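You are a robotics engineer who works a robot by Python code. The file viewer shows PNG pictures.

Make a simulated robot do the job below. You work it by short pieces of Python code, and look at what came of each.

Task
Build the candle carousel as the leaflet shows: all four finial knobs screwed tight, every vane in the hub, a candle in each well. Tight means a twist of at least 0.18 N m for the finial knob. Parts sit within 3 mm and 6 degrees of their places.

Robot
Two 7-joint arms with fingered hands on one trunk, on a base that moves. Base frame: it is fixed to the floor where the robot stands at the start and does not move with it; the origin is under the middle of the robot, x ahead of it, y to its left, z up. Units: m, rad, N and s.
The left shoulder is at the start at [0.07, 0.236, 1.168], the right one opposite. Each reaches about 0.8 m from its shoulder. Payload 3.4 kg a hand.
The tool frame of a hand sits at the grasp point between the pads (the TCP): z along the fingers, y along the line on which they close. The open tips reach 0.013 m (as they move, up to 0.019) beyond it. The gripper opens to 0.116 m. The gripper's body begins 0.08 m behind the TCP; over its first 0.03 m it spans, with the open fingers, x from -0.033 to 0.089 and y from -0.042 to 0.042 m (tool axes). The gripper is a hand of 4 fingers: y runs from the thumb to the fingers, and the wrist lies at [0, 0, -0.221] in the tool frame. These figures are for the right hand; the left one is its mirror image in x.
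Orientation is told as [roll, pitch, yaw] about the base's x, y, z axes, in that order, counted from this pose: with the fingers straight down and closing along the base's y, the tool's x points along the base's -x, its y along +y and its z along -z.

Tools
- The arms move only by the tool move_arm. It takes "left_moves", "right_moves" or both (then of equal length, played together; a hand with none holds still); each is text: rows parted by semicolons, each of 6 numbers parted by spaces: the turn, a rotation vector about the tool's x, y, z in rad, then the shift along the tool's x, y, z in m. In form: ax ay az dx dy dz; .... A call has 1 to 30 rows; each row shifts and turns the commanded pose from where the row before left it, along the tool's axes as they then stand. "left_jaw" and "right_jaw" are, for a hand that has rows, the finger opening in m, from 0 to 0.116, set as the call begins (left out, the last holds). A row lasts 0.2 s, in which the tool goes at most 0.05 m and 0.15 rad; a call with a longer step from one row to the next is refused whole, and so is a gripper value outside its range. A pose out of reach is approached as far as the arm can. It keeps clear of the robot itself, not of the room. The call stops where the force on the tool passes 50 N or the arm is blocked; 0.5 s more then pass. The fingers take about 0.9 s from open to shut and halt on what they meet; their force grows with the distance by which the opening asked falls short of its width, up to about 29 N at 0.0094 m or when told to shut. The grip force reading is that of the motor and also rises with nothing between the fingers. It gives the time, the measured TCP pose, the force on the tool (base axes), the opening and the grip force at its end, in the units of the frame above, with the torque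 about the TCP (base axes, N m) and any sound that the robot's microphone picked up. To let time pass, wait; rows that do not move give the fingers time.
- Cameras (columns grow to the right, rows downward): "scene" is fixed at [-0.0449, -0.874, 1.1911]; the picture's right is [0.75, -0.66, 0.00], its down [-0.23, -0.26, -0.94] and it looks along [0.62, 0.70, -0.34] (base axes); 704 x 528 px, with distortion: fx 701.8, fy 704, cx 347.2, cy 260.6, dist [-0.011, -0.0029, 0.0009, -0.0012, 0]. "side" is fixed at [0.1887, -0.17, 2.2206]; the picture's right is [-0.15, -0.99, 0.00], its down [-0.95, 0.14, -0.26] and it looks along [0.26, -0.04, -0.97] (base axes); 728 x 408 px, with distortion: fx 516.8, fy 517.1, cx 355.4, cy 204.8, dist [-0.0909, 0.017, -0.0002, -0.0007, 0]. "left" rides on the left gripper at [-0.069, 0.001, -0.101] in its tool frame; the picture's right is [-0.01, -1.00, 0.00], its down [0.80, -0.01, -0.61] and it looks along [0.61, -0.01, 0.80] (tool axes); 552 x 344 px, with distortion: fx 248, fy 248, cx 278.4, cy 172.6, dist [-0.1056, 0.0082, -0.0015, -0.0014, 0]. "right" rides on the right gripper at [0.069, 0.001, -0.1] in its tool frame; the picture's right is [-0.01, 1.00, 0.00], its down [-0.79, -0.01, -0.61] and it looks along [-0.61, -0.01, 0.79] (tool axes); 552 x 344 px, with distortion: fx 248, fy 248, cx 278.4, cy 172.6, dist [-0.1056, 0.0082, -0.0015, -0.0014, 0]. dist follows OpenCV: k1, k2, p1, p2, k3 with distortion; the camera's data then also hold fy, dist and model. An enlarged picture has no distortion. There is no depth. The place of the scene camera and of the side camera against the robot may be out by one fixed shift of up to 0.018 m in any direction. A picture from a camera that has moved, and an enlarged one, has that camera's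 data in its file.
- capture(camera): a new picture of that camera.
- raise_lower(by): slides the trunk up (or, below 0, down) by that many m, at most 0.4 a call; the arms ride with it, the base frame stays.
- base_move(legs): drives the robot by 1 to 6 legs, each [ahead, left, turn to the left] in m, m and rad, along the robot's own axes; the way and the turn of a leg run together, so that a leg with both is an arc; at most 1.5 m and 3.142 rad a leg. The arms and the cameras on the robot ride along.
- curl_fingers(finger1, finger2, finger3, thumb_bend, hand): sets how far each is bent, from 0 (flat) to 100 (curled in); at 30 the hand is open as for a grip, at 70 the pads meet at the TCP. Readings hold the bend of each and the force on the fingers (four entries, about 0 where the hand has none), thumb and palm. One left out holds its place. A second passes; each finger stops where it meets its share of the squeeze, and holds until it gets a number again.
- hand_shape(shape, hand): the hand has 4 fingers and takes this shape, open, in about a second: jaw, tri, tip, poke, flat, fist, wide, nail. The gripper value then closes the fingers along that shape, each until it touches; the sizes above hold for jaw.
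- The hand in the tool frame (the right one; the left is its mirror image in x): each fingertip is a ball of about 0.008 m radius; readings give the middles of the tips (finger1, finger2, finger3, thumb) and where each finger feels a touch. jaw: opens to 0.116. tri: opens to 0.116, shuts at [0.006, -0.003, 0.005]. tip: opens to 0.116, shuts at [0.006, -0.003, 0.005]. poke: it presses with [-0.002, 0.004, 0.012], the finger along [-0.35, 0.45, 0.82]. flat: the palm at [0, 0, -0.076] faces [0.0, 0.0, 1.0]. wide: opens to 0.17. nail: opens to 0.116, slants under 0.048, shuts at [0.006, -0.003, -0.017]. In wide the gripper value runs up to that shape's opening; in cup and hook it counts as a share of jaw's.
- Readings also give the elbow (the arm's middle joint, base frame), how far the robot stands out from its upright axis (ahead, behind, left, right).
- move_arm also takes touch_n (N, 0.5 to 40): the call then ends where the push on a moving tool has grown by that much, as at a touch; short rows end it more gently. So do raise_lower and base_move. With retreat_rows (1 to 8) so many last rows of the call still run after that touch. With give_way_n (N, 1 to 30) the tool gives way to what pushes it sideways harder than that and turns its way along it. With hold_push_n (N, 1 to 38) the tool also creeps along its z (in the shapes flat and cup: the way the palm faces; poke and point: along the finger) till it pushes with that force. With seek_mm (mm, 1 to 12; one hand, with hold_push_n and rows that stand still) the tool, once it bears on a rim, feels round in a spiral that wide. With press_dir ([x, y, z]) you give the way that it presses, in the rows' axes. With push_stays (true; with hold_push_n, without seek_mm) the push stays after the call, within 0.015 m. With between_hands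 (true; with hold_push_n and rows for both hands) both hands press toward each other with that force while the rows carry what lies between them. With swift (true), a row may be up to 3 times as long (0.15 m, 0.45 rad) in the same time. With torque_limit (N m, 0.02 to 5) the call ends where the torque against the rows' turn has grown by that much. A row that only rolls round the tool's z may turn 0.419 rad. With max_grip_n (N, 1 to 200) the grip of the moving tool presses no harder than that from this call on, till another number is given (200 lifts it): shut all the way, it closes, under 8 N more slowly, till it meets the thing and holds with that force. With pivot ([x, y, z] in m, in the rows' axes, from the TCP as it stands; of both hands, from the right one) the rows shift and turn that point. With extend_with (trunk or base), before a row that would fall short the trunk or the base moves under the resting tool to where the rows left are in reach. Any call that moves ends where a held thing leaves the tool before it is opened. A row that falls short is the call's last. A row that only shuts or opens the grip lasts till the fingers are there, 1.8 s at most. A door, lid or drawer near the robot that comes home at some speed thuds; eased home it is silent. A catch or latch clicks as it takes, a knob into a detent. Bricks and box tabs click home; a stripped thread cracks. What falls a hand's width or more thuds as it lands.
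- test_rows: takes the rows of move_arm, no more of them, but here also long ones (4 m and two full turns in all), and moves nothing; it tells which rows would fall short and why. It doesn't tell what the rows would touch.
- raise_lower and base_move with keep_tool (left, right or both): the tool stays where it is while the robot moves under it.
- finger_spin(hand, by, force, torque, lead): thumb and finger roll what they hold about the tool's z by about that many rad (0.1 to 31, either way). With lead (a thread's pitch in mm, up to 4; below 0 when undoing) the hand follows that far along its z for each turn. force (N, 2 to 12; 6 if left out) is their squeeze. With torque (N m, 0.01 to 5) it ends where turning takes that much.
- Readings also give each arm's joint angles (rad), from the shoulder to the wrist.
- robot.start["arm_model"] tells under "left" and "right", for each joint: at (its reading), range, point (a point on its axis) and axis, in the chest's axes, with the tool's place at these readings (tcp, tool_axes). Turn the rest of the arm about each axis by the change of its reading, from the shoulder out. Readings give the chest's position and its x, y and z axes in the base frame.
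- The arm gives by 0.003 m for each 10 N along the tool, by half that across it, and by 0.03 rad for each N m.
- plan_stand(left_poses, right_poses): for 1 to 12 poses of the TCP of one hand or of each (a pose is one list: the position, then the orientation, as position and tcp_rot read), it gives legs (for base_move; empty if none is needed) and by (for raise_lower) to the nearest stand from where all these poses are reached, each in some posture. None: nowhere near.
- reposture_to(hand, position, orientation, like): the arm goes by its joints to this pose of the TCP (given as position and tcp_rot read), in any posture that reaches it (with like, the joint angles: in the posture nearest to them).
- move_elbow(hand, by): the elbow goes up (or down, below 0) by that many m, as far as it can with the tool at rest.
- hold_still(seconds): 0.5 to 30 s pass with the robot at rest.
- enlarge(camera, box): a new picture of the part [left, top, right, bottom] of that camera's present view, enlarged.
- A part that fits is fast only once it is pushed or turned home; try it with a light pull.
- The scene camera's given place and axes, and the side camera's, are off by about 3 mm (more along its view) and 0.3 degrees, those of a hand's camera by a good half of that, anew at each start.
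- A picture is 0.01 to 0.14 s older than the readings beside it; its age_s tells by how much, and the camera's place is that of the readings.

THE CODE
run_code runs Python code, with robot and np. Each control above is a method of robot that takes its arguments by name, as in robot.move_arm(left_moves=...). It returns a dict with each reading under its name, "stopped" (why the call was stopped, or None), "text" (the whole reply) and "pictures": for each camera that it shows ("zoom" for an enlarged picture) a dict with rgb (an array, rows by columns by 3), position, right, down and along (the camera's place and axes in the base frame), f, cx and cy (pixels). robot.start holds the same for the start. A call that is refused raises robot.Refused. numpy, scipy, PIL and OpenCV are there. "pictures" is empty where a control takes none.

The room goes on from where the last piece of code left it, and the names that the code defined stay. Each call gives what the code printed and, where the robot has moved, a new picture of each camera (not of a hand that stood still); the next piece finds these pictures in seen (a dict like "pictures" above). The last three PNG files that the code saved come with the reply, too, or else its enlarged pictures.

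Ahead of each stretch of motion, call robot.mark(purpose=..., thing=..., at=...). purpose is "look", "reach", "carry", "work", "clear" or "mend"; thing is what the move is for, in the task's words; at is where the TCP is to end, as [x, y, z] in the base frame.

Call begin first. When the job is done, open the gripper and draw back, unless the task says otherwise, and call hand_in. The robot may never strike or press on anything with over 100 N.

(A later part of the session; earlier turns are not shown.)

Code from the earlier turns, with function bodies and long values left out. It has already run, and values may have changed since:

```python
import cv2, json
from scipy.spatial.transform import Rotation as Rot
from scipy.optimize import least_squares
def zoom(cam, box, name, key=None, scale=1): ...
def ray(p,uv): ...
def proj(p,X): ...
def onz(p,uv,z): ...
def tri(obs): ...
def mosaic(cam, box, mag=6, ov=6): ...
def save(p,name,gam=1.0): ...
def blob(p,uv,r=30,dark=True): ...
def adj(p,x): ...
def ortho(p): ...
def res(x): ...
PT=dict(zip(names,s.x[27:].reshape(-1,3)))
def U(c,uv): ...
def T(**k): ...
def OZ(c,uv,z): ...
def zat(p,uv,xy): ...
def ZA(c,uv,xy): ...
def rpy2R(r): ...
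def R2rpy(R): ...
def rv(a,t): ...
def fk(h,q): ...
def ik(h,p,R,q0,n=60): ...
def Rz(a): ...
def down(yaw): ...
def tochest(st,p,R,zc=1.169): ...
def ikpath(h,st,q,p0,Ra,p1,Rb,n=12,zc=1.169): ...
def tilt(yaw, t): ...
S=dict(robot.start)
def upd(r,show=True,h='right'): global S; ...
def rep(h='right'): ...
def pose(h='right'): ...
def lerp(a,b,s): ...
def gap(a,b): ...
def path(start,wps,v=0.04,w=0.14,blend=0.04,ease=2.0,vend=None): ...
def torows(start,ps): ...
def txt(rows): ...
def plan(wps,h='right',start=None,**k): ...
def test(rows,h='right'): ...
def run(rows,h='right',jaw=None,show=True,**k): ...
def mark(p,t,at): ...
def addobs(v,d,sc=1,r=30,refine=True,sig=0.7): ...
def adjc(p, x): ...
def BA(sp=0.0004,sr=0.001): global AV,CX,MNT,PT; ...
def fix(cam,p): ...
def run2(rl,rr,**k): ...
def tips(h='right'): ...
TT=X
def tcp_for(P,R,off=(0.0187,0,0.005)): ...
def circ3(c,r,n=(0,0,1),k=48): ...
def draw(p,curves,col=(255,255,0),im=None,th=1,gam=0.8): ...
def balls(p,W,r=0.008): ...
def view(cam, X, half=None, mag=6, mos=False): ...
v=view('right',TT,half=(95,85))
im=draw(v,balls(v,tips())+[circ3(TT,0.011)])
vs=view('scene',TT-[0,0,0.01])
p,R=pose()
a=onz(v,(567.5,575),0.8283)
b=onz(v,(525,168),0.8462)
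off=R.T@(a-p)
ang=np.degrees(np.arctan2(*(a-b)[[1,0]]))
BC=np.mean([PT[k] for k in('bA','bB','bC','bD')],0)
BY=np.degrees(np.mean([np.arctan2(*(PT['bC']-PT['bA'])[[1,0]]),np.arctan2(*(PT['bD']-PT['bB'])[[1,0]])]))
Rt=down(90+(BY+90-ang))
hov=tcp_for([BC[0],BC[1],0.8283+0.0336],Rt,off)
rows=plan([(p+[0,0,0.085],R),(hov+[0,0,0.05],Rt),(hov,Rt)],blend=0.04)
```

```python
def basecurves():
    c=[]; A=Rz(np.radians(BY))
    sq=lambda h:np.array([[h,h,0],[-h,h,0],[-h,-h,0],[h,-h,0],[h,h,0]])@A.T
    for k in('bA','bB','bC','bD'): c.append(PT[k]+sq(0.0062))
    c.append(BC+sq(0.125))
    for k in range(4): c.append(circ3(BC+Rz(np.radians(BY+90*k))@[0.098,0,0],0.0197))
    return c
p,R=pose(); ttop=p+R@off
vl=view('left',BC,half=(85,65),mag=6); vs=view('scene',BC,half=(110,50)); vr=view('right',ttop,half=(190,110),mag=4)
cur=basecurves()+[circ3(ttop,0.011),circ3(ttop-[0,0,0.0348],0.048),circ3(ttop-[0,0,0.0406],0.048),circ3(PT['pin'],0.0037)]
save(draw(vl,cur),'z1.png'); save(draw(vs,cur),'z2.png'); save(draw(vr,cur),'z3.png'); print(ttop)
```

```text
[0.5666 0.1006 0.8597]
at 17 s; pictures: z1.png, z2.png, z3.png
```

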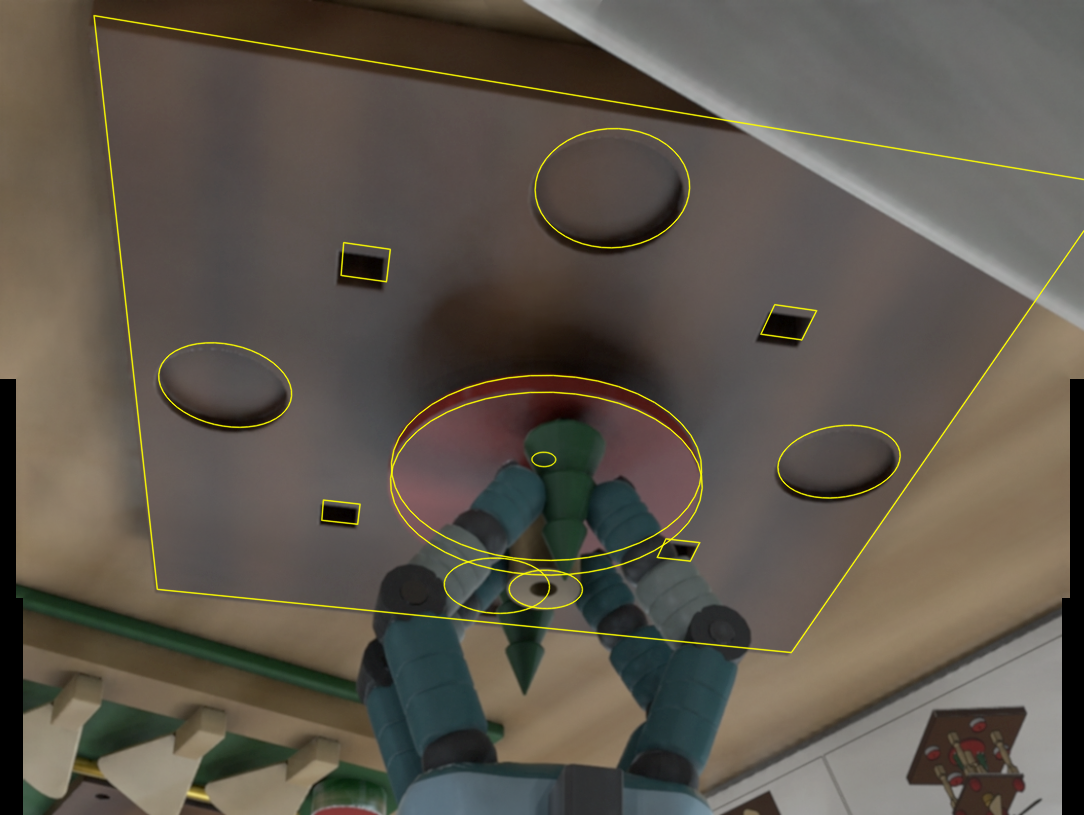

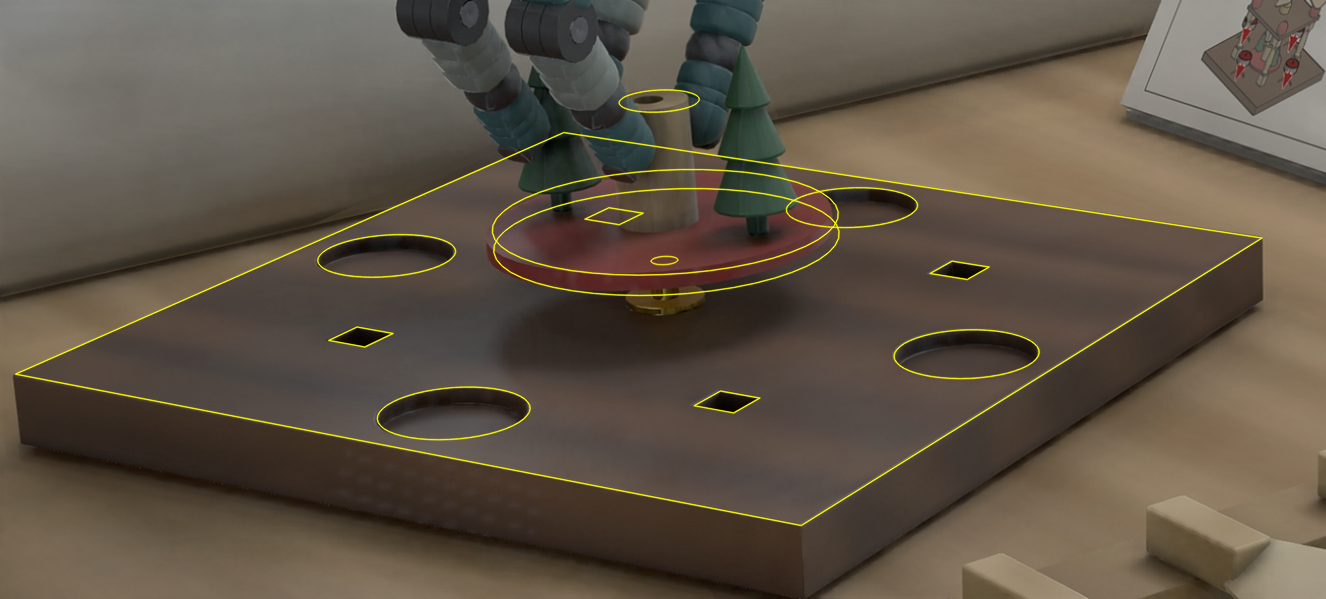

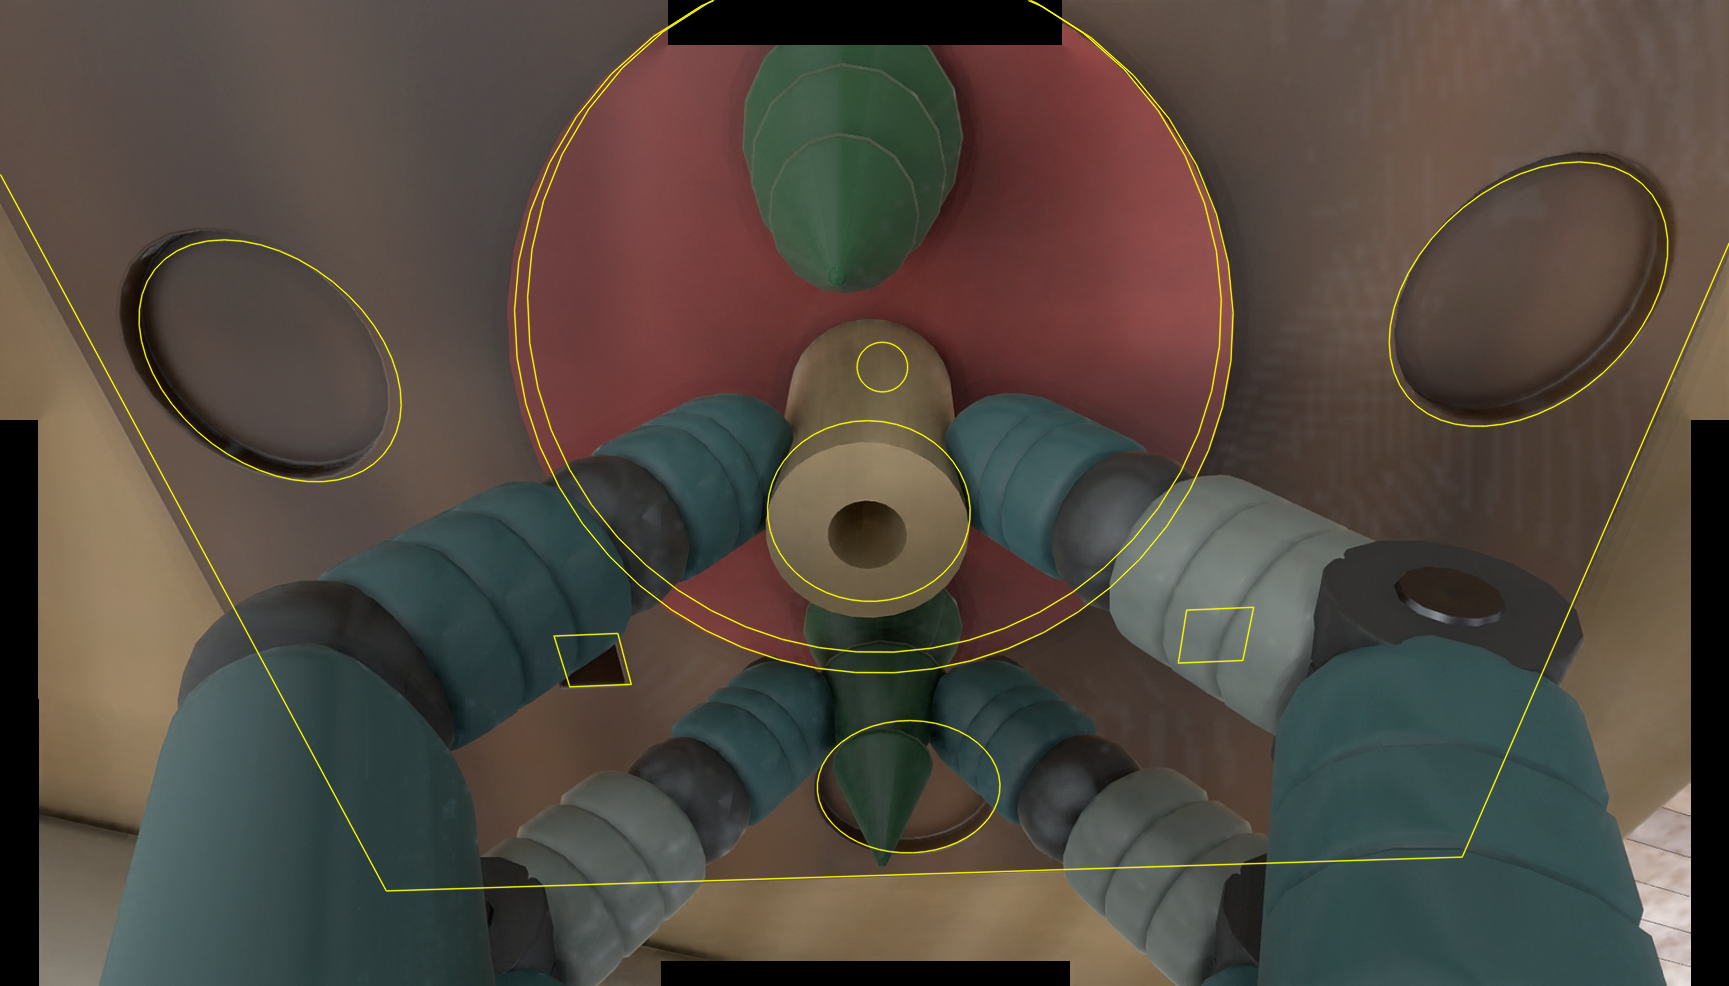

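```python
from scipy.ndimage import map_coordinates
def prep(p,s=1.0):
    if p.get('_s')!=s:
        g=(p['rgb'].astype(np.float32)/255)**0.7
        p['_g']=cv2.GaussianBlur(g,(0,0),s); p['_s']=s
        p['_m']=cv2.erode((p['rgb'].sum(2)>0).astype(np.uint8),np.ones((7,7),np.uint8))
    return p['_g']
def seg(a,b,n=12,m=0.08): return np.array([a+(b-a)*t for t in np.linspace(m,1-m,n)])
def poly(P,n=8,m=0.12): return [seg(a,b,n,m) for a,b in zip(P[:-1],P[1:])]
def findedges(p,curves,rad,thr=0.012,s=1.0):
    g=prep(p,s); Hh,Ww=g.shape[:2]; out=[]
    t=np.arange(-rad-1,rad+1.01,0.5)
    UV=[proj(p,c) for c in curves]; uv=np.vstack(UV); tg=np.vstack([np.gradient(u,axis=0) for u in UV]); tg/=np.linalg.norm(tg,axis=1,keepdims=True)+1e-9
    n=np.stack([-tg[:,1],tg[:,0]],1)
    prof=0
    for o in(-1.5,0,1.5):
        Q=uv[:,None]+n[:,None]*t[None,:,None]+o*tg[:,None]
        prof=prof+np.stack([map_coordinates(g[...,k],[Q[...,1],Q[...,0]],order=1,mode='nearest') for k in range(3)],-1)/3
    ok=map_coordinates(p['_m'],[Q[...,1],Q[...,0]],order=0,cval=0).min(1)>0
    d=np.linalg.norm(prof[:,2:]-prof[:,:-2],axis=2); tt=t[1:-1]
    pk=np.zeros_like(d); pk[:,1:-1]=np.where((d[:,1:-1]>=d[:,:-2])&(d[:,1:-1]>d[:,2:]),d[:,1:-1],0)
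    j=(pk*np.exp(-0.5*(tt/(0.7*rad))**2)).argmax(1); j=np.clip(j,1,len(tt)-2); i=np.arange(len(j))
    a,b,c=d[i,j-1],d[i,j],d[i,j+1]; sub=0.5*(a-c)/np.minimum(a-2*b+c,-1e-9)
    ok&=pk[i,j]>thr
    return uv+n*(tt[j]+0.5*np.clip(sub,-1,1))[:,None],n,ok
def efit(fun,x0,sig,rads=(10,6,4,3),thr=0.012,verbose=True,fs=1.0,extra=None):
    # fun(x) -> list of (camera, curves)
    x0=np.array(x0,float); x=x0.copy(); sig=np.array(sig,float)
    for rad in rads:
        E=[findedges(p,c,rad,thr,s=p.get('blur',1.0)) for p,c in fun(x)]
        def data(x): return np.concatenate([(((proj(p,np.vstack(c))-e[0])*e[1]).sum(1))[e[2]] for (p,c),e in zip(fun(x),E)])
        k=max(fs,rad/4)
        def res(x):
            r=data(x); r=np.sign(r)*k*np.sqrt(np.log1p((r/k)**2))
            return np.r_[r/1.5,(x-x0)/sig,extra(x) if extra else []]
        s=least_squares(res,x,x_scale=sig); x=s.x
    r=data(x); cov=np.sqrt(np.diag(np.linalg.inv(s.jac.T@s.jac)))
    if verbose: print('fit n',len(r),'med|r|',round(float(np.median(np.abs(r))),2),'inl',round(float((np.abs(r)<1.5).mean()),2),'x',x,'sd',cov)
    return x
def register(p,curves,sp=0.002,sr=0.005,**k):
    prep(p,p.get('blur',1.0))
    x=efit(lambda x:[(adj(p,x),curves)],np.zeros(6),[sp]*3+[sr]*3,**k); return adj(p,x)
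def SQ(h): return np.array([[h,h,0],[-h,h,0],[-h,-h,0],[h,-h,0],[h,h,0]])
def basemodel(c=None,yaw=None,hs=0.06015,hw=0.0062,pw=0.125,wr=0.098,wd=0.0197):
    c=BC if c is None else c; A=Rz(np.radians(BY if yaw is None else yaw)); cur=[]
    for q in SQ(hs)[:4]: cur+=poly(c+(q+SQ(hw))@A.T,5,0.2)
    cur+=poly(c+SQ(pw)@A.T,30,0.03)
    for k in range(4): cur.append(circ3(c+A@Rz(k*np.pi/2)@[wr,0,0],wd,k=30))
    return cur
# refine the base model on the unoccluded early views
ev=[AV['scene0'],AV['side1'],AV['left1']]
for e in ev: prep(e)
xb=efit(lambda x:[(e,basemodel(x[:3],np.degrees(x[3]),*x[4:])) for e in ev],np.r_[BC,np.radians(BY),0.06015,0.0062,0.125,0.098,0.0197],[0.002]*3+[0.01]+[0.002]*5,rads=(5,3,2))
BC=xb[:3]; BY=np.degrees(xb[3]); BP=xb[4:]; print(BC,BY,BP)
BM=basemodel(BC,BY,*BP)
vl['blur']=1.5
vl2=register(vl,BM); vs2=register(vs,BM,sp=0.0003,sr=0.0005,rads=(4,3)); vr2=register(vr,BM,rads=(16,10,6,4,3))
def ttpose(x): return x[:3],Rot.from_rotvec([x[3],x[4],0]).as_matrix()[:,2]
def ttcurves(x,p):
    c,n=ttpose(x); top=c+n*0.0406
    return [circ3(top,0.011,n,k=24),circ3(top,0.0043,n,k=16),circ3(c+n*0.006,0.048,n,k=90)]
top,e=tri([(vl2,(543,589)),(vs2,(651,100)),(vr2,(867.5,534.5))]); print(top,e)
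xt=efit(lambda x:[(p,ttcurves(x,p)) for p in(vl2,vs2,vr2)],np.r_[top-[0,0,0.0406],0,0],[0.003]*3+[0.05]*2,rads=(8,5,3))
for i,p in enumerate((vl2,vs2,vr2)): save(draw(p,BM+ttcurves(xt,p)+[circ3(xt[:3],0.048,ttpose(xt)[1])]),f'z{i+1}.png')
print('offset from pin',xt[:3]-BC)
```

```text
fit n 866 med|r| 0.31 inl 0.99 x [0.5652 0.1008 0.8007 0.3914 0.0602 0.0063 0.1252 0.0982 0.0196] sd [0.     0.     0.     0.0003 0.     0.     0.     0.     0.    ]
[0.5652 0.1008 0.8007] 22.42834557945996 [0.0602 0.0063 0.1252 0.0982 0.0196]
fit n 241 med|r| 0.35 inl 0.9 x [-0.0005  0.0035 -0.0013 -0.0026 -0.0007 -0.0001] sd [0.0004 0.0003 0.0005 0.0008 0.0009 0.0007]
fit n 273 med|r| 0.38 inl 0.97 x [ 0.0001  0.0001 -0.      0.0003  0.0005 -0.0002] sd [0.0003 0.0003 0.0003 0.0002 0.0003 0.0002]
fit n 116 med|r| 0.29 inl 0.93 x [-0.0004  0.0017 -0.0017 -0.001   0.0034  0.0021] sd [0.0003 0.0002 0.0001 0.001  0.0011 0.0006]
[0.5656 0.1033 0.8595] [0.0001 0.0003 0.0003]
fit n 308 med|r| 0.52 inl 0.85 x [ 0.566   0.1023  0.8186 -0.0356 -0.0156] sd [0.     0.     0.     0.0011 0.001 ]
offset from pin [0.0007 0.0015 0.0179]
at 17 s; pictures: z1.png, z2.png, z3.png
```

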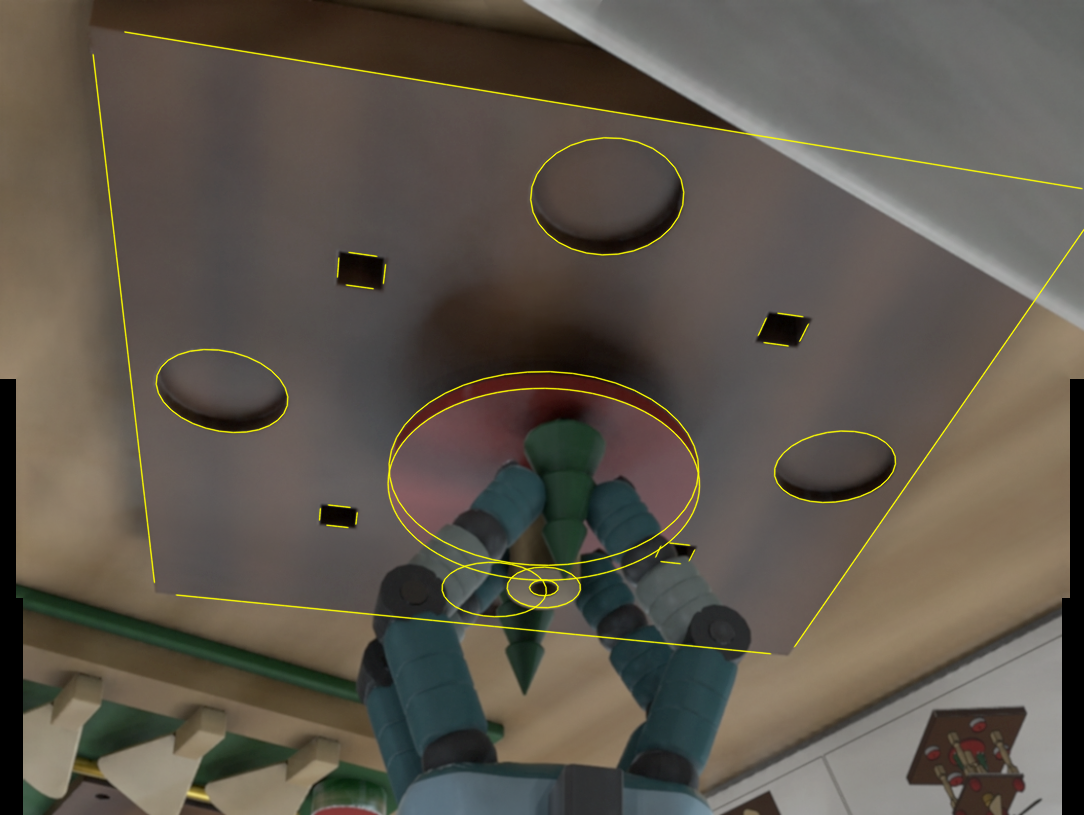

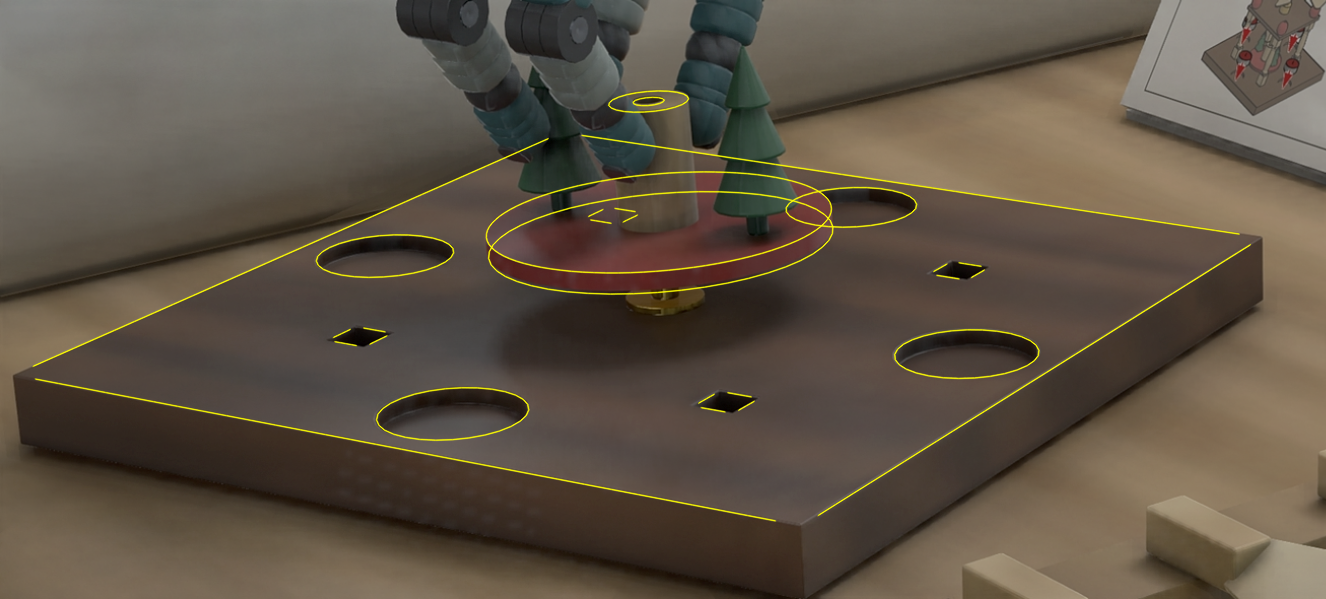

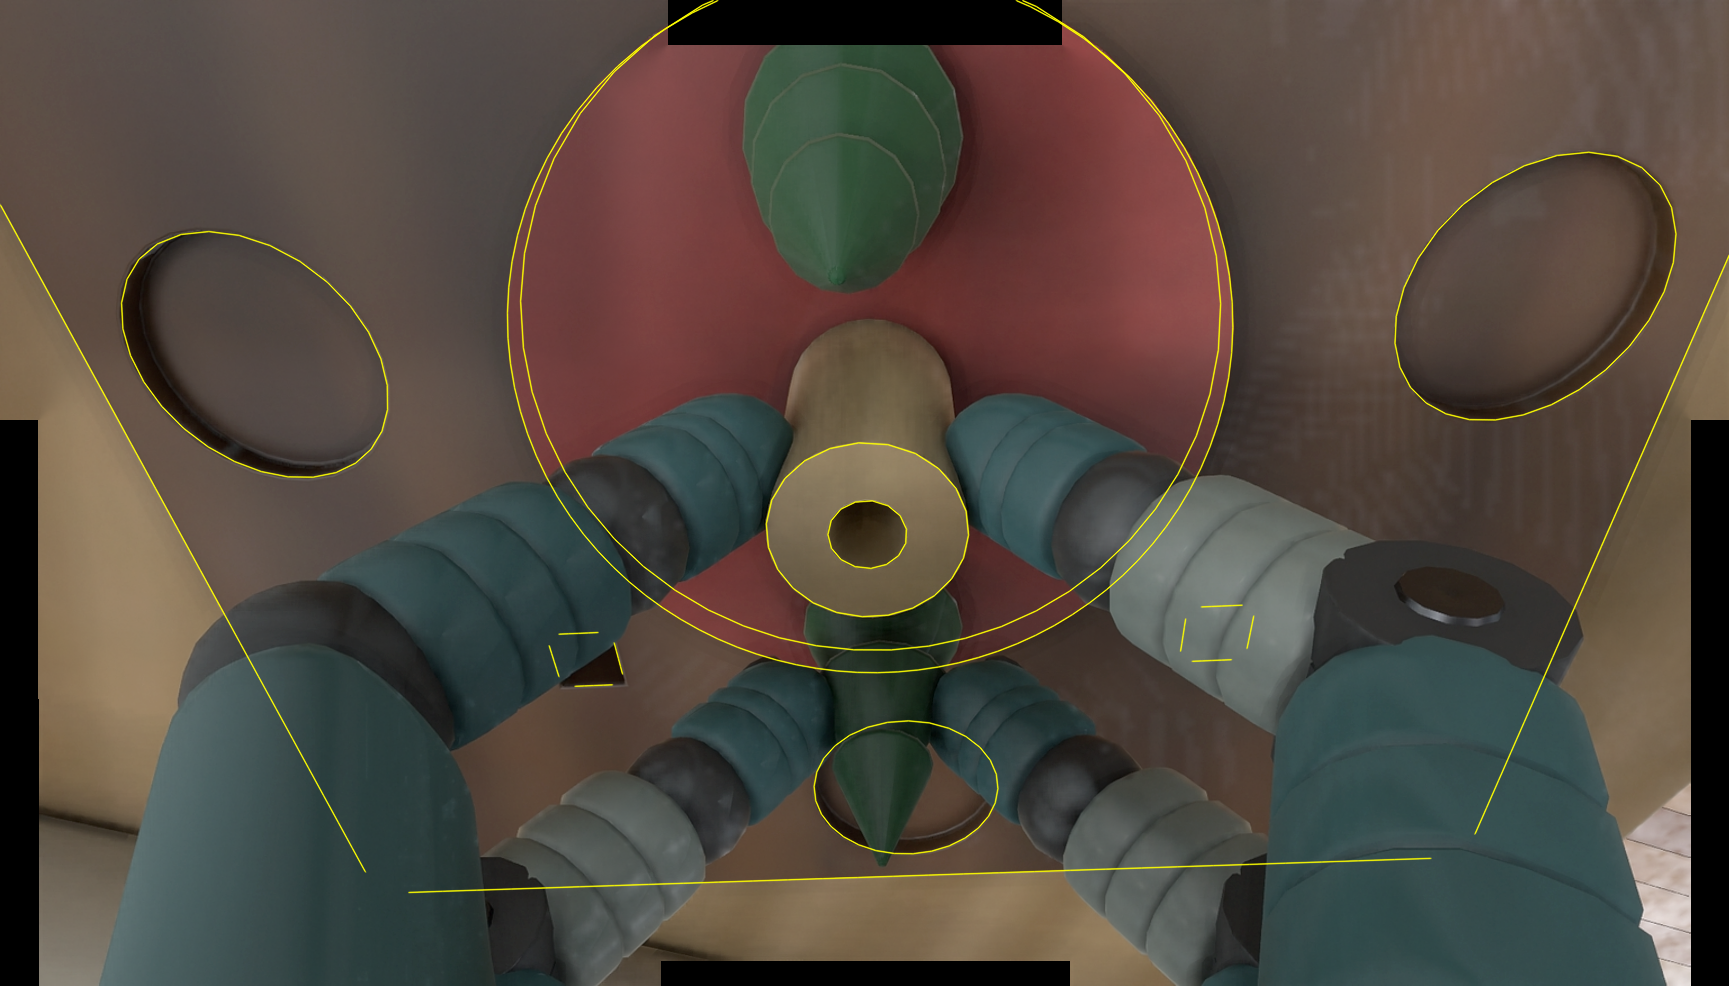

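```python
def corr(Pobj,dR,Ptar,st=None):
    p,R=st or pose(); return (np.array(Ptar)+dR@(p-np.array(Pobj)),dR@R)
def upright(n): 
    a=np.cross(n,[0,0,1]); s=np.linalg.norm(a); return rv(a,np.arctan2(s,n[2])) if s>1e-9 else np.eye(3)
def line(a,b,n): return [lerp(a,b,s) for s in np.linspace(0,1,n+1)[1:]]
def dz(a,z): return (a[0]+[0,0,z],a[1])
c,n=ttpose(xt)
a=corr(c,upright(n),BC+[0,0,0.0155])
ps=line(pose(),a,2)+line(a,dz(a,-0.004),3)+line(dz(a,-0.004),dz(a,-0.016),6)
mark('carry','turntable',ps[-1][0])
r=run(torows(pose(),ps),touch_n=5); tips(); print(ps[-1][0])
```

```text
t 19.4 stop: None | p [0.5595, 0.1138, 0.8397] rpy [  0.   -1.8 109.9] F [1.3, -0.1, 3.2] M [0.0, -0.02, 0.01] w 0.0199 g 12.1
   >> right joints allow a turn about the tool's z of: [2.443, -4.014]
tips tool [[0.0189, 0.0145, 0.0023], [-0.0189, 0.0126, 0.0037], [-0.0194, -0.0123, 0.0031], [0.0177, -0.0173, 0.0036]] forces [6.9, 7.0, 6.5, 0.0, 7.8, 0.1]
[0.5591 0.113  0.8381]
at 19 s; pictures: scene, right, side
```

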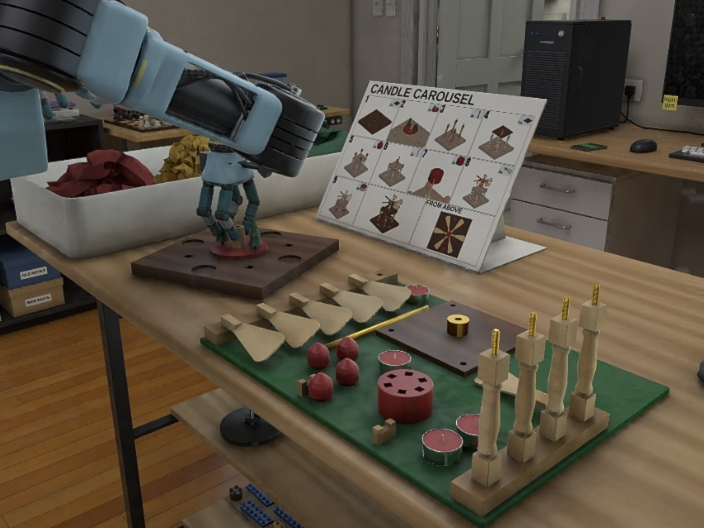

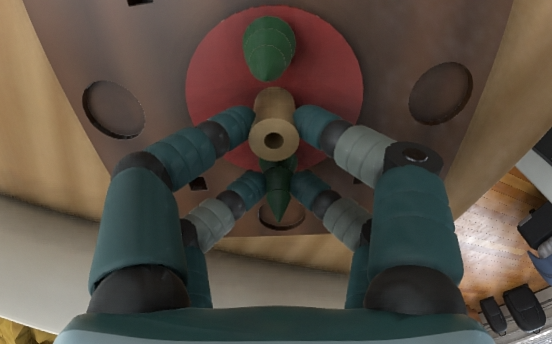

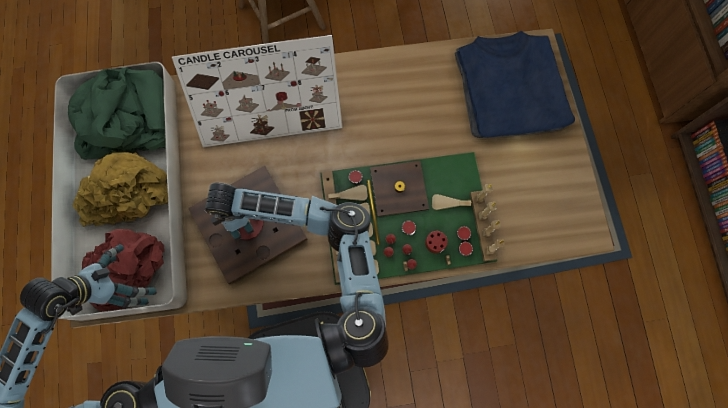

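```python
def look_base(left=True,sh=(110,50),lh=(85,65),X=None):
    X=BC if X is None else X
    vs=register(view('scene',X,half=sh),BM,sp=0.0002,sr=0.0003,rads=(4,3),verbose=False)
    vl=view('left',X,half=lh); vl['blur']=1.5; vl=register(adj(vl,LX),BM,sp=0.0007,sr=0.0015,rads=(5,3),verbose=False)
    return vs,vl
LX=np.array([-0.0005,0.0035,-0.0013,-0.0026,-0.0007,-0.0001])
vs,vl=look_base()
xt=efit(lambda x:[(p,ttcurves(x,p)) for p in(vl,vs)],np.r_[BC+[0,0,0.0015],0,0],[0.003]*3+[0.05]*2,rads=(8,5,3))
print(xt[:3]-BC); save(draw(vs,ttcurves(xt,vs)),'z1.png')
```

```text
fit n 216 med|r| 0.44 inl 0.81 x [ 0.5648  0.1006  0.8022 -0.0131 -0.0101] sd [0.0001 0.0001 0.0001 0.0018 0.0018]
[-0.0004 -0.0001  0.0015]
at 19 s; pictures: z1.png
```

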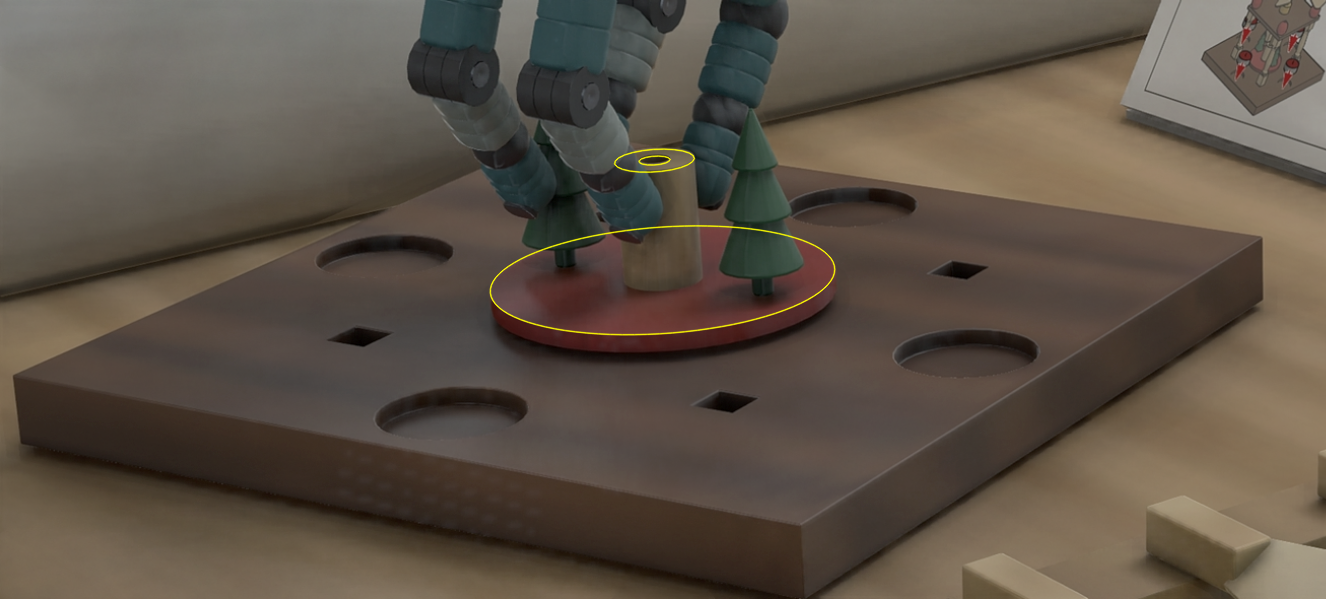

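```python
def boxedges(p,c,R,h,n=8,skip=(),m=0.15):
    # visible edges of a box: centre c, axes R, half sizes h
    cam=R.T@(p['position']-c); out=[]; h=np.array(h,float)
    for a in range(3):
        b,d=[k for k in range(3) if k!=a]
        for sb in(-1,1):
            for sd in(-1,1):
                if sb*cam[b]>h[b] or sd*cam[d]>h[d]:
                    e=np.zeros(3); e[b]=sb*h[b]; e[d]=sd*h[d]; f=np.zeros(3); f[a]=h[a]
                    if ('top' in skip and e[2]>0 and a!=2) or ('bot' in skip and e[2]<0 and a!=2): continue
                    out.append(seg(c+R@(e-f),c+R@(e+f),n,m))
    return out
def cylsil(p,a,b,r,n=8,m=0.1):
    ax=(b-a)/np.linalg.norm(b-a); v=p['position']-a; v=v-ax*(v@ax); D=np.linalg.norm(v); v/=D; w=np.cross(ax,v); s=r/D; c=np.sqrt(1-s*s)
    return [seg(a+r*(s*v+k*c*w),b+r*(s*v+k*c*w),n,m) for k in(-1,1)]
# pillar frame: origin at the middle of the lower block's underside
PP=np.array([0.0085,0.024,0.097,0.121,0.003])
def pillar(p,c,R,PP,ten=None):
    h,z1,z2,z3,rs=PP; e=R[:,2]
    cur=boxedges(p,c+e*z1/2,R,[h,h,z1/2])+boxedges(p,c+e*(z2+z3)/2,R,[h,h,(z3-z2)/2])+cylsil(p,c+e*(z3+0.003),c+e*(z3+0.018),rs)
    if ten is not None: cur+=boxedges(p,c-e*ten[1]/2,R,[ten[0],ten[0],ten[1]/2],skip=('top',),n=6,m=0.2)
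    return cur
ev=[AV['scene0'],AV['right1'],AV['side0']]
for e in ev: prep(e)
x0=np.r_[np.concatenate([np.r_[PT[f'p{i}'][:2],0.803,0] for i in range(4)]),PP]
frz=[None]
def fun(x): return [(e,sum([pillar(e,x[4*i:4*i+3],Rz(x[4*i+3]),x[16:]) for i in range(4)],[])) for e in ev]
xp=efit(fun,x0,[0.002,0.002,0.002,0.05]*4+[0.002]*5,rads=(10,6,4,3),thr=0.008)
PP=xp[16:]; PIL=xp[:16].reshape(4,4); print(PIL,PP)
im=draw(ev[0],fun(xp)[0][1]); save(im[400:1750,2050:3050],'z1.png')
```

```text
Traceback (most recent call last):
  File "code32", line 29, in <module>
    xp=efit(fun,x0,[0.002,0.002,0.002,0.05]*4+[0.002]*5,rads=(10,6,4,3),thr=0.008)
  File "code29", line 37, in efit
    s=least_squares(res,x,x_scale=sig); x=s.x
  File "code29", line 35, in res
    r=data(x); r=np.sign(r)*k*np.sqrt(np.log1p((r/k)**2))
  File "code29", line 32, in data
    def data(x): return np.concatenate([(((proj(p,np.vstack(c))-e[0])*e[1]).sum(1))[e[2]] for (p,c),e in zip(fun(x),E)])
                                           ~~~~~~~~~~~~~~~~~~~~^~~~~
ValueError: operands could not be broadcast together with shapes (608,2) (640,2)
at 19 s; pictures: none, as the robot has not moved
```

```python
VIS={'mode':None,'rec':[],'i':0}
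def vis(b):
    if VIS['mode']=='rec': VIS['rec'].append(bool(b)); return b
    if VIS['mode']=='play': VIS['i']+=1; return VIS['rec'][VIS['i']-1]
    return b
def boxedges(p,c,R,h,n=8,skip=(),m=0.15):
    cam=R.T@(p['position']-c); out=[]; h=np.array(h,float); t=np.linspace(-1+2*m,1-2*m,n)[:,None]
    for a in range(3):
        b,d=[k for k in range(3) if k!=a]
        for sb in(-1,1):
            for sd in(-1,1):
                if vis(sb*cam[b]>h[b] or sd*cam[d]>h[d]):
                    e=np.zeros(3); e[b]=sb*h[b]; e[d]=sd*h[d]
                    if ('top' in skip and e[2]>0 and a!=2) or ('bot' in skip and e[2]<0 and a!=2): continue
                    out.append(c+R@e+t*R[:,a]*h[a])
    return out
def efit(fun,x0,sig,rads=(10,6,4,3),thr=0.012,verbose=True,fs=1.0,extra=None,xi=None):
    x0=np.array(x0,float); x=x0.copy() if xi is None else np.array(xi,float); sig=np.array(sig,float)
    try:
        for rad in rads:
            VIS.update(mode='rec',rec=[]); F=fun(x); VIS['mode']='play'
            E=[findedges(p,c,rad,thr,s=p.get('blur',1.0)) for p,c in F]
            def data(x):
                VIS['i']=0
                return np.concatenate([(((proj(p,np.vstack(c))-e[0])*e[1]).sum(1))[e[2]] for (p,c),e in zip(fun(x),E)])
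            k=max(fs,rad/4)
            def res(x):
                r=data(x); r=np.sign(r)*k*np.sqrt(np.log1p((r/k)**2))
                return np.r_[r/1.5,(x-x0)/sig,extra(x) if extra else []]
            s=least_squares(res,x,x_scale=sig,max_nfev=25); x=s.x
        r=data(x)
    finally: VIS['mode']=None
    cov=np.sqrt(np.diag(np.linalg.inv(s.jac.T@s.jac)))
    if verbose: print('fit n',len(r),'med|r|',round(float(np.median(np.abs(r))),2),'inl',round(float((np.abs(r)<1.5).mean()),2),'x',x,'sd',cov)
    return x
xp=efit(fun,x0,[0.002,0.002,0.002,0.05]*4+[0.002]*5,rads=(10,6,4,3),thr=0.008)
PP=xp[16:]; PIL=xp[:16].reshape(4,4); print(PIL,PP)
im=draw(ev[0],fun(xp)[0][1]); save(im[400:1750,2050:3050],'z1.png')
```

```text
fit n 1661 med|r| 0.66 inl 0.81 x [ 0.3841 -0.5605  0.8042  0.0234  0.4342 -0.561   0.8043  0.0042  0.4844 -0.5614  0.8044  0.0131  0.5347 -0.5618  0.8044  0.0117  0.0089  0.0242
  0.0975  0.1198  0.0028] sd [0.     0.     0.0001 0.0042 0.     0.     0.0001 0.0038 0.     0.     0.0001 0.004  0.     0.     0.0001 0.0044 0.     0.0001 0.0001 0.0001 0.    ]
[[ 0.3841 -0.5605  0.8042  0.0234]
 [ 0.4342 -0.561   0.8043  0.0042]
 [ 0.4844 -0.5614  0.8044  0.0131]
 [ 0.5347 -0.5618  0.8044  0.0117]] [0.0089 0.0242 0.0975 0.1198 0.0028]
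at 19 s; pictures: z1.png
```

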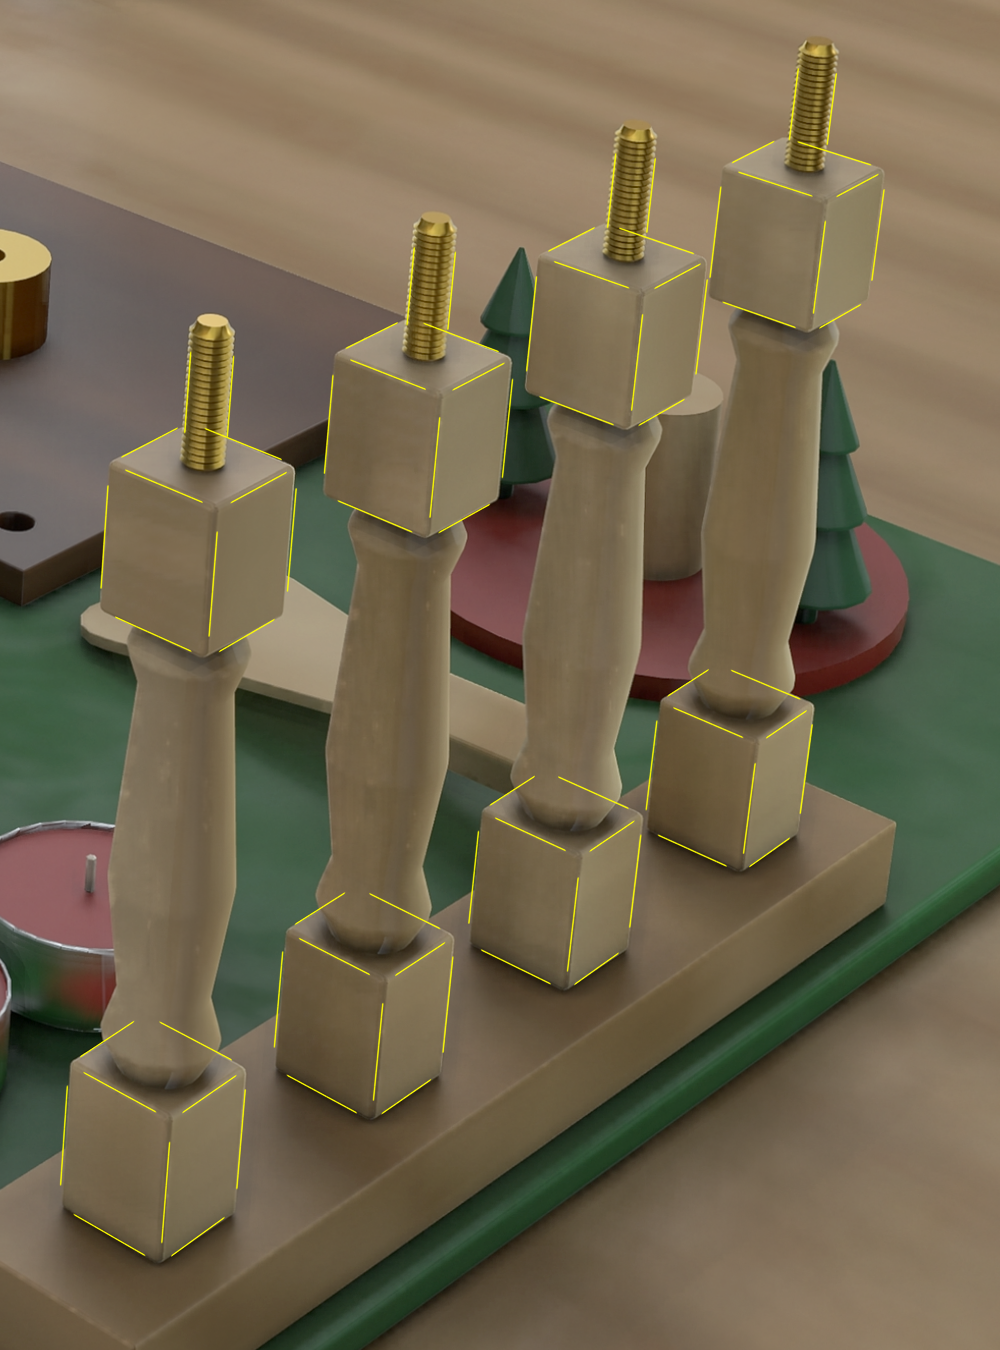

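```python
def rbox(p,c,R,h,rb,n=8,skip=(),m=0.15):
    cam=R.T@(p['position']-c); out=[]; h=np.array(h,float); t=np.linspace(-1+2*m,1-2*m,n)[:,None]
    for a in range(3):
        b,d=[k for k in range(3) if k!=a]
        for sb in(-1,1):
            for sd in(-1,1):
                if vis((sb*cam[b]>h[b])!=(sd*cam[d]>h[d])):
                    e=np.zeros(3); e[b]=sb*(h[b]-rb); e[d]=sd*(h[d]-rb)
                    if ('top' in skip and e[2]>0 and a!=2) or ('bot' in skip and e[2]<0 and a!=2): continue
                    w=cam-e; nn=np.zeros(3); nn[b]=-w[d]; nn[d]=w[b]; nn/=np.linalg.norm(nn)
                    if nn[b]*sb+nn[d]*sd<0: nn=-nn
                    out.append(c+R@(e+rb*nn)+t*R[:,a]*h[a])
    return out
def pillar(p,c,R,PP,ten=None):
    h,z1,z2,z3,rs,rb=PP; e=R[:,2]
    cur=rbox(p,c+e*z1/2,R,[h,h,z1/2],rb,skip=('top',))+rbox(p,c+e*(z2+z3)/2,R,[h,h,(z3-z2)/2],rb)+cylsil(p,c+e*(z3+0.003),c+e*(z3+0.018),rs)
    if ten is not None: cur+=rbox(p,c-e*ten[1]/2,R,[ten[0],ten[0],ten[1]/2],ten[2],skip=('top',),n=6,m=0.2)
    return cur
x0=np.r_[xp[:16],0.009,0.024,0.0975,0.12,0.003,0.0007]; x0[3:16:4]=-0.009
xp=efit(fun,x0,[0.002,0.002,0.002,0.05]*4+[0.002]*5+[0.0005],rads=(5,4,3),thr=0.008)
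PP=xp[16:]; PIL=xp[:16].reshape(4,4); print(PIL,PP)
p,R=pose(); RK=down(-0.5)
g=tcp_for([PIL[3,0],PIL[3,1],0.9125],RK,(0.019,0,0.004))
rows=[np.zeros(6)]*2+plan([(p+[0,0,0.07],R,0.03),([0.56,-0.22,0.985],down(55)),(g+[0,0,0.075],RK,0.025),(g+[0,0,0.05],RK)],blend=0.1); test(rows)
mark('reach','pillar',g+[0,0,0.05])
r=run(rows,jaw=0.038); print(g+[0,0,0.05])
```

```text
fit n 1079 med|r| 0.55 inl 0.84 x [ 0.384  -0.5606  0.804  -0.0049  0.4342 -0.561   0.8041 -0.0057  0.4843 -0.5614  0.8041 -0.0042  0.5346 -0.5617  0.8042  0.0111  0.009   0.024
  0.0974  0.1204  0.0028  0.0009] sd [0.     0.     0.0001 0.0073 0.     0.     0.0001 0.0057 0.     0.     0.0001 0.0076 0.     0.     0.0001 0.009  0.     0.002  0.0001 0.0001 0.
 0.0002]
[[ 0.384  -0.5606  0.804  -0.0049]
 [ 0.4342 -0.561   0.8041 -0.0057]
 [ 0.4843 -0.5614  0.8041 -0.0042]
 [ 0.5346 -0.5617  0.8042  0.0111]] [0.009  0.024  0.0974 0.1204 0.0028 0.0009]
24 rows: every row is in reach
right fingertips at the last pose, as now bent (base frame): [[0.535, -0.549, 0.958], [0.573, -0.55, 0.958], [0.573, -0.576, 0.958], [0.536, -0.58, 0.957]]
t 26.2 stop: None | p [0.555, -0.5632, 0.9609] rpy [ 0.4  0.1 -0.4] F [0.1, 0.4, -0.4] M [-0.02, -0.01, 0.0] w 0.0387 g 0.1
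   >> right joints allow a turn about the tool's z of: [1.745, -4.189]
[ 0.5536 -0.5619  0.9665]
at 26 s; pictures: scene, right, side
```

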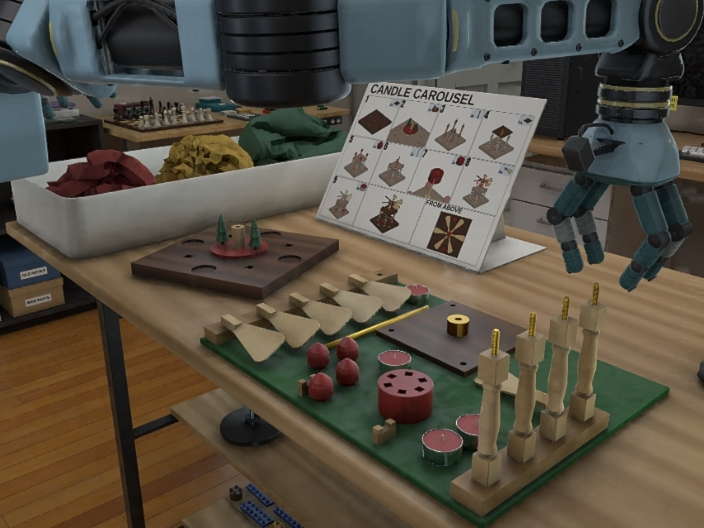

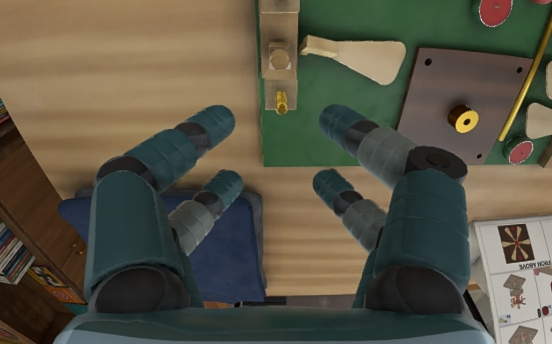

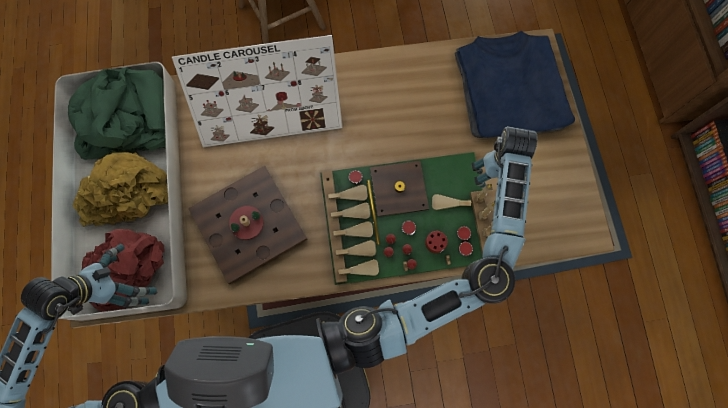

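```python
DC=np.mean([PT[k] for k in('dA','dB','dC','dD')],0); DY=np.degrees(np.arctan2(*(PT['dC']+PT['dD']-PT['dA']-PT['dB'])[[1,0]]))
def deckmodel(c,R,DP,p=None):
    hs,hr,hw,br,bi,bh=DP; e=R[:,2]; cur=[]
    for q in SQ(hs)[:4]: cur.append(circ3(c+R@q,hr,e,k=13))
    cur+=poly(c+SQ(hw)@R.T,20,0.05)
    cur+=[circ3(c+e*bh,br,e,k=25),circ3(c+e*bh,bi,e,k=13)]
    return cur
ev=[AV['scene0'],AV['right1'],AV['side0'],AV['right0'],AV['right2']]
xd=efit(lambda x:[(e,deckmodel(x[:3],Rz(x[3]),x[4:])) for e in ev],np.r_[DC,np.radians(DY),0.0602,0.00375,0.074,0.014,0.0044,0.018],[0.002]*3+[0.01]+[0.002]*6,rads=(6,4,3))
DC=xd[:3]; DY=np.degrees(xd[3]); DP=xd[4:]; DM=deckmodel(DC,Rz(xd[3]),DP)
def true_pose(p0,p1,h='right'):
    # p0: view as given (mount-corrected); p1: registered view
    A=lambda p:np.stack([p['right'],p['down'],p['along']],1); dR=A(p1)@A(p0).T; p,R=pose(h)
    return p1['position']+dR@(p-p0['position']),dR@R
def tocmd(target,tp,h='right'):
    # the reading that will put the true TCP at target, given its true pose tp now
    p,R=pose(h); return (p+(target[0]-tp[0]), target[1]@tp[1].T@R)
vr=fix('right',mosaic('right',[240,0,545,170],mag=4))
cur=DM+sum([pillar(vr,PIL[i,:3],Rz(-0.009),PP) for i in (2,3)],[])
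vr2=register(vr,cur,rads=(14,8,5,3),thr=0.008); tp=true_pose(vr,vr2); print(tp[0],np.degrees(R2rpy(tp[1])),tp[0]-pose()[0])
save(draw(vr2,cur),'z1.png')
```

```text
fit n 803 med|r| 0.21 inl 0.99 x [ 0.6044 -0.3442  0.7957 -0.0076  0.0601  0.0039  0.0741  0.014   0.0044  0.0182] sd [0.     0.     0.     0.0004 0.     0.     0.     0.     0.0001 0.0001]
code32:15: RuntimeWarning: invalid value encountered in sqrt
  ax=(b-a)/np.linalg.norm(b-a); v=p['position']-a; v=v-ax*(v@ax); D=np.linalg.norm(v); v/=D; w=np.cross(ax,v); s=r/D; c=np.sqrt(1-s*s)
fit n 242 med|r| 0.2 inl 0.97 x [ 0.0011 -0.0014 -0.0003  0.0006 -0.      0.0012] sd [0.0001 0.0001 0.0002 0.0005 0.0007 0.0004]
[ 0.5561 -0.5644  0.9606] [ 0.4342  0.0568 -0.33  ] [ 0.0011 -0.0012 -0.0003]
code24:10: RuntimeWarning: invalid value encountered in cast
  else: cv2.polylines(im,[np.round(uv*16).astype(np.int32)],False,col,th,cv2.LINE_AA,4)
at 26 s; pictures: z1.png
```

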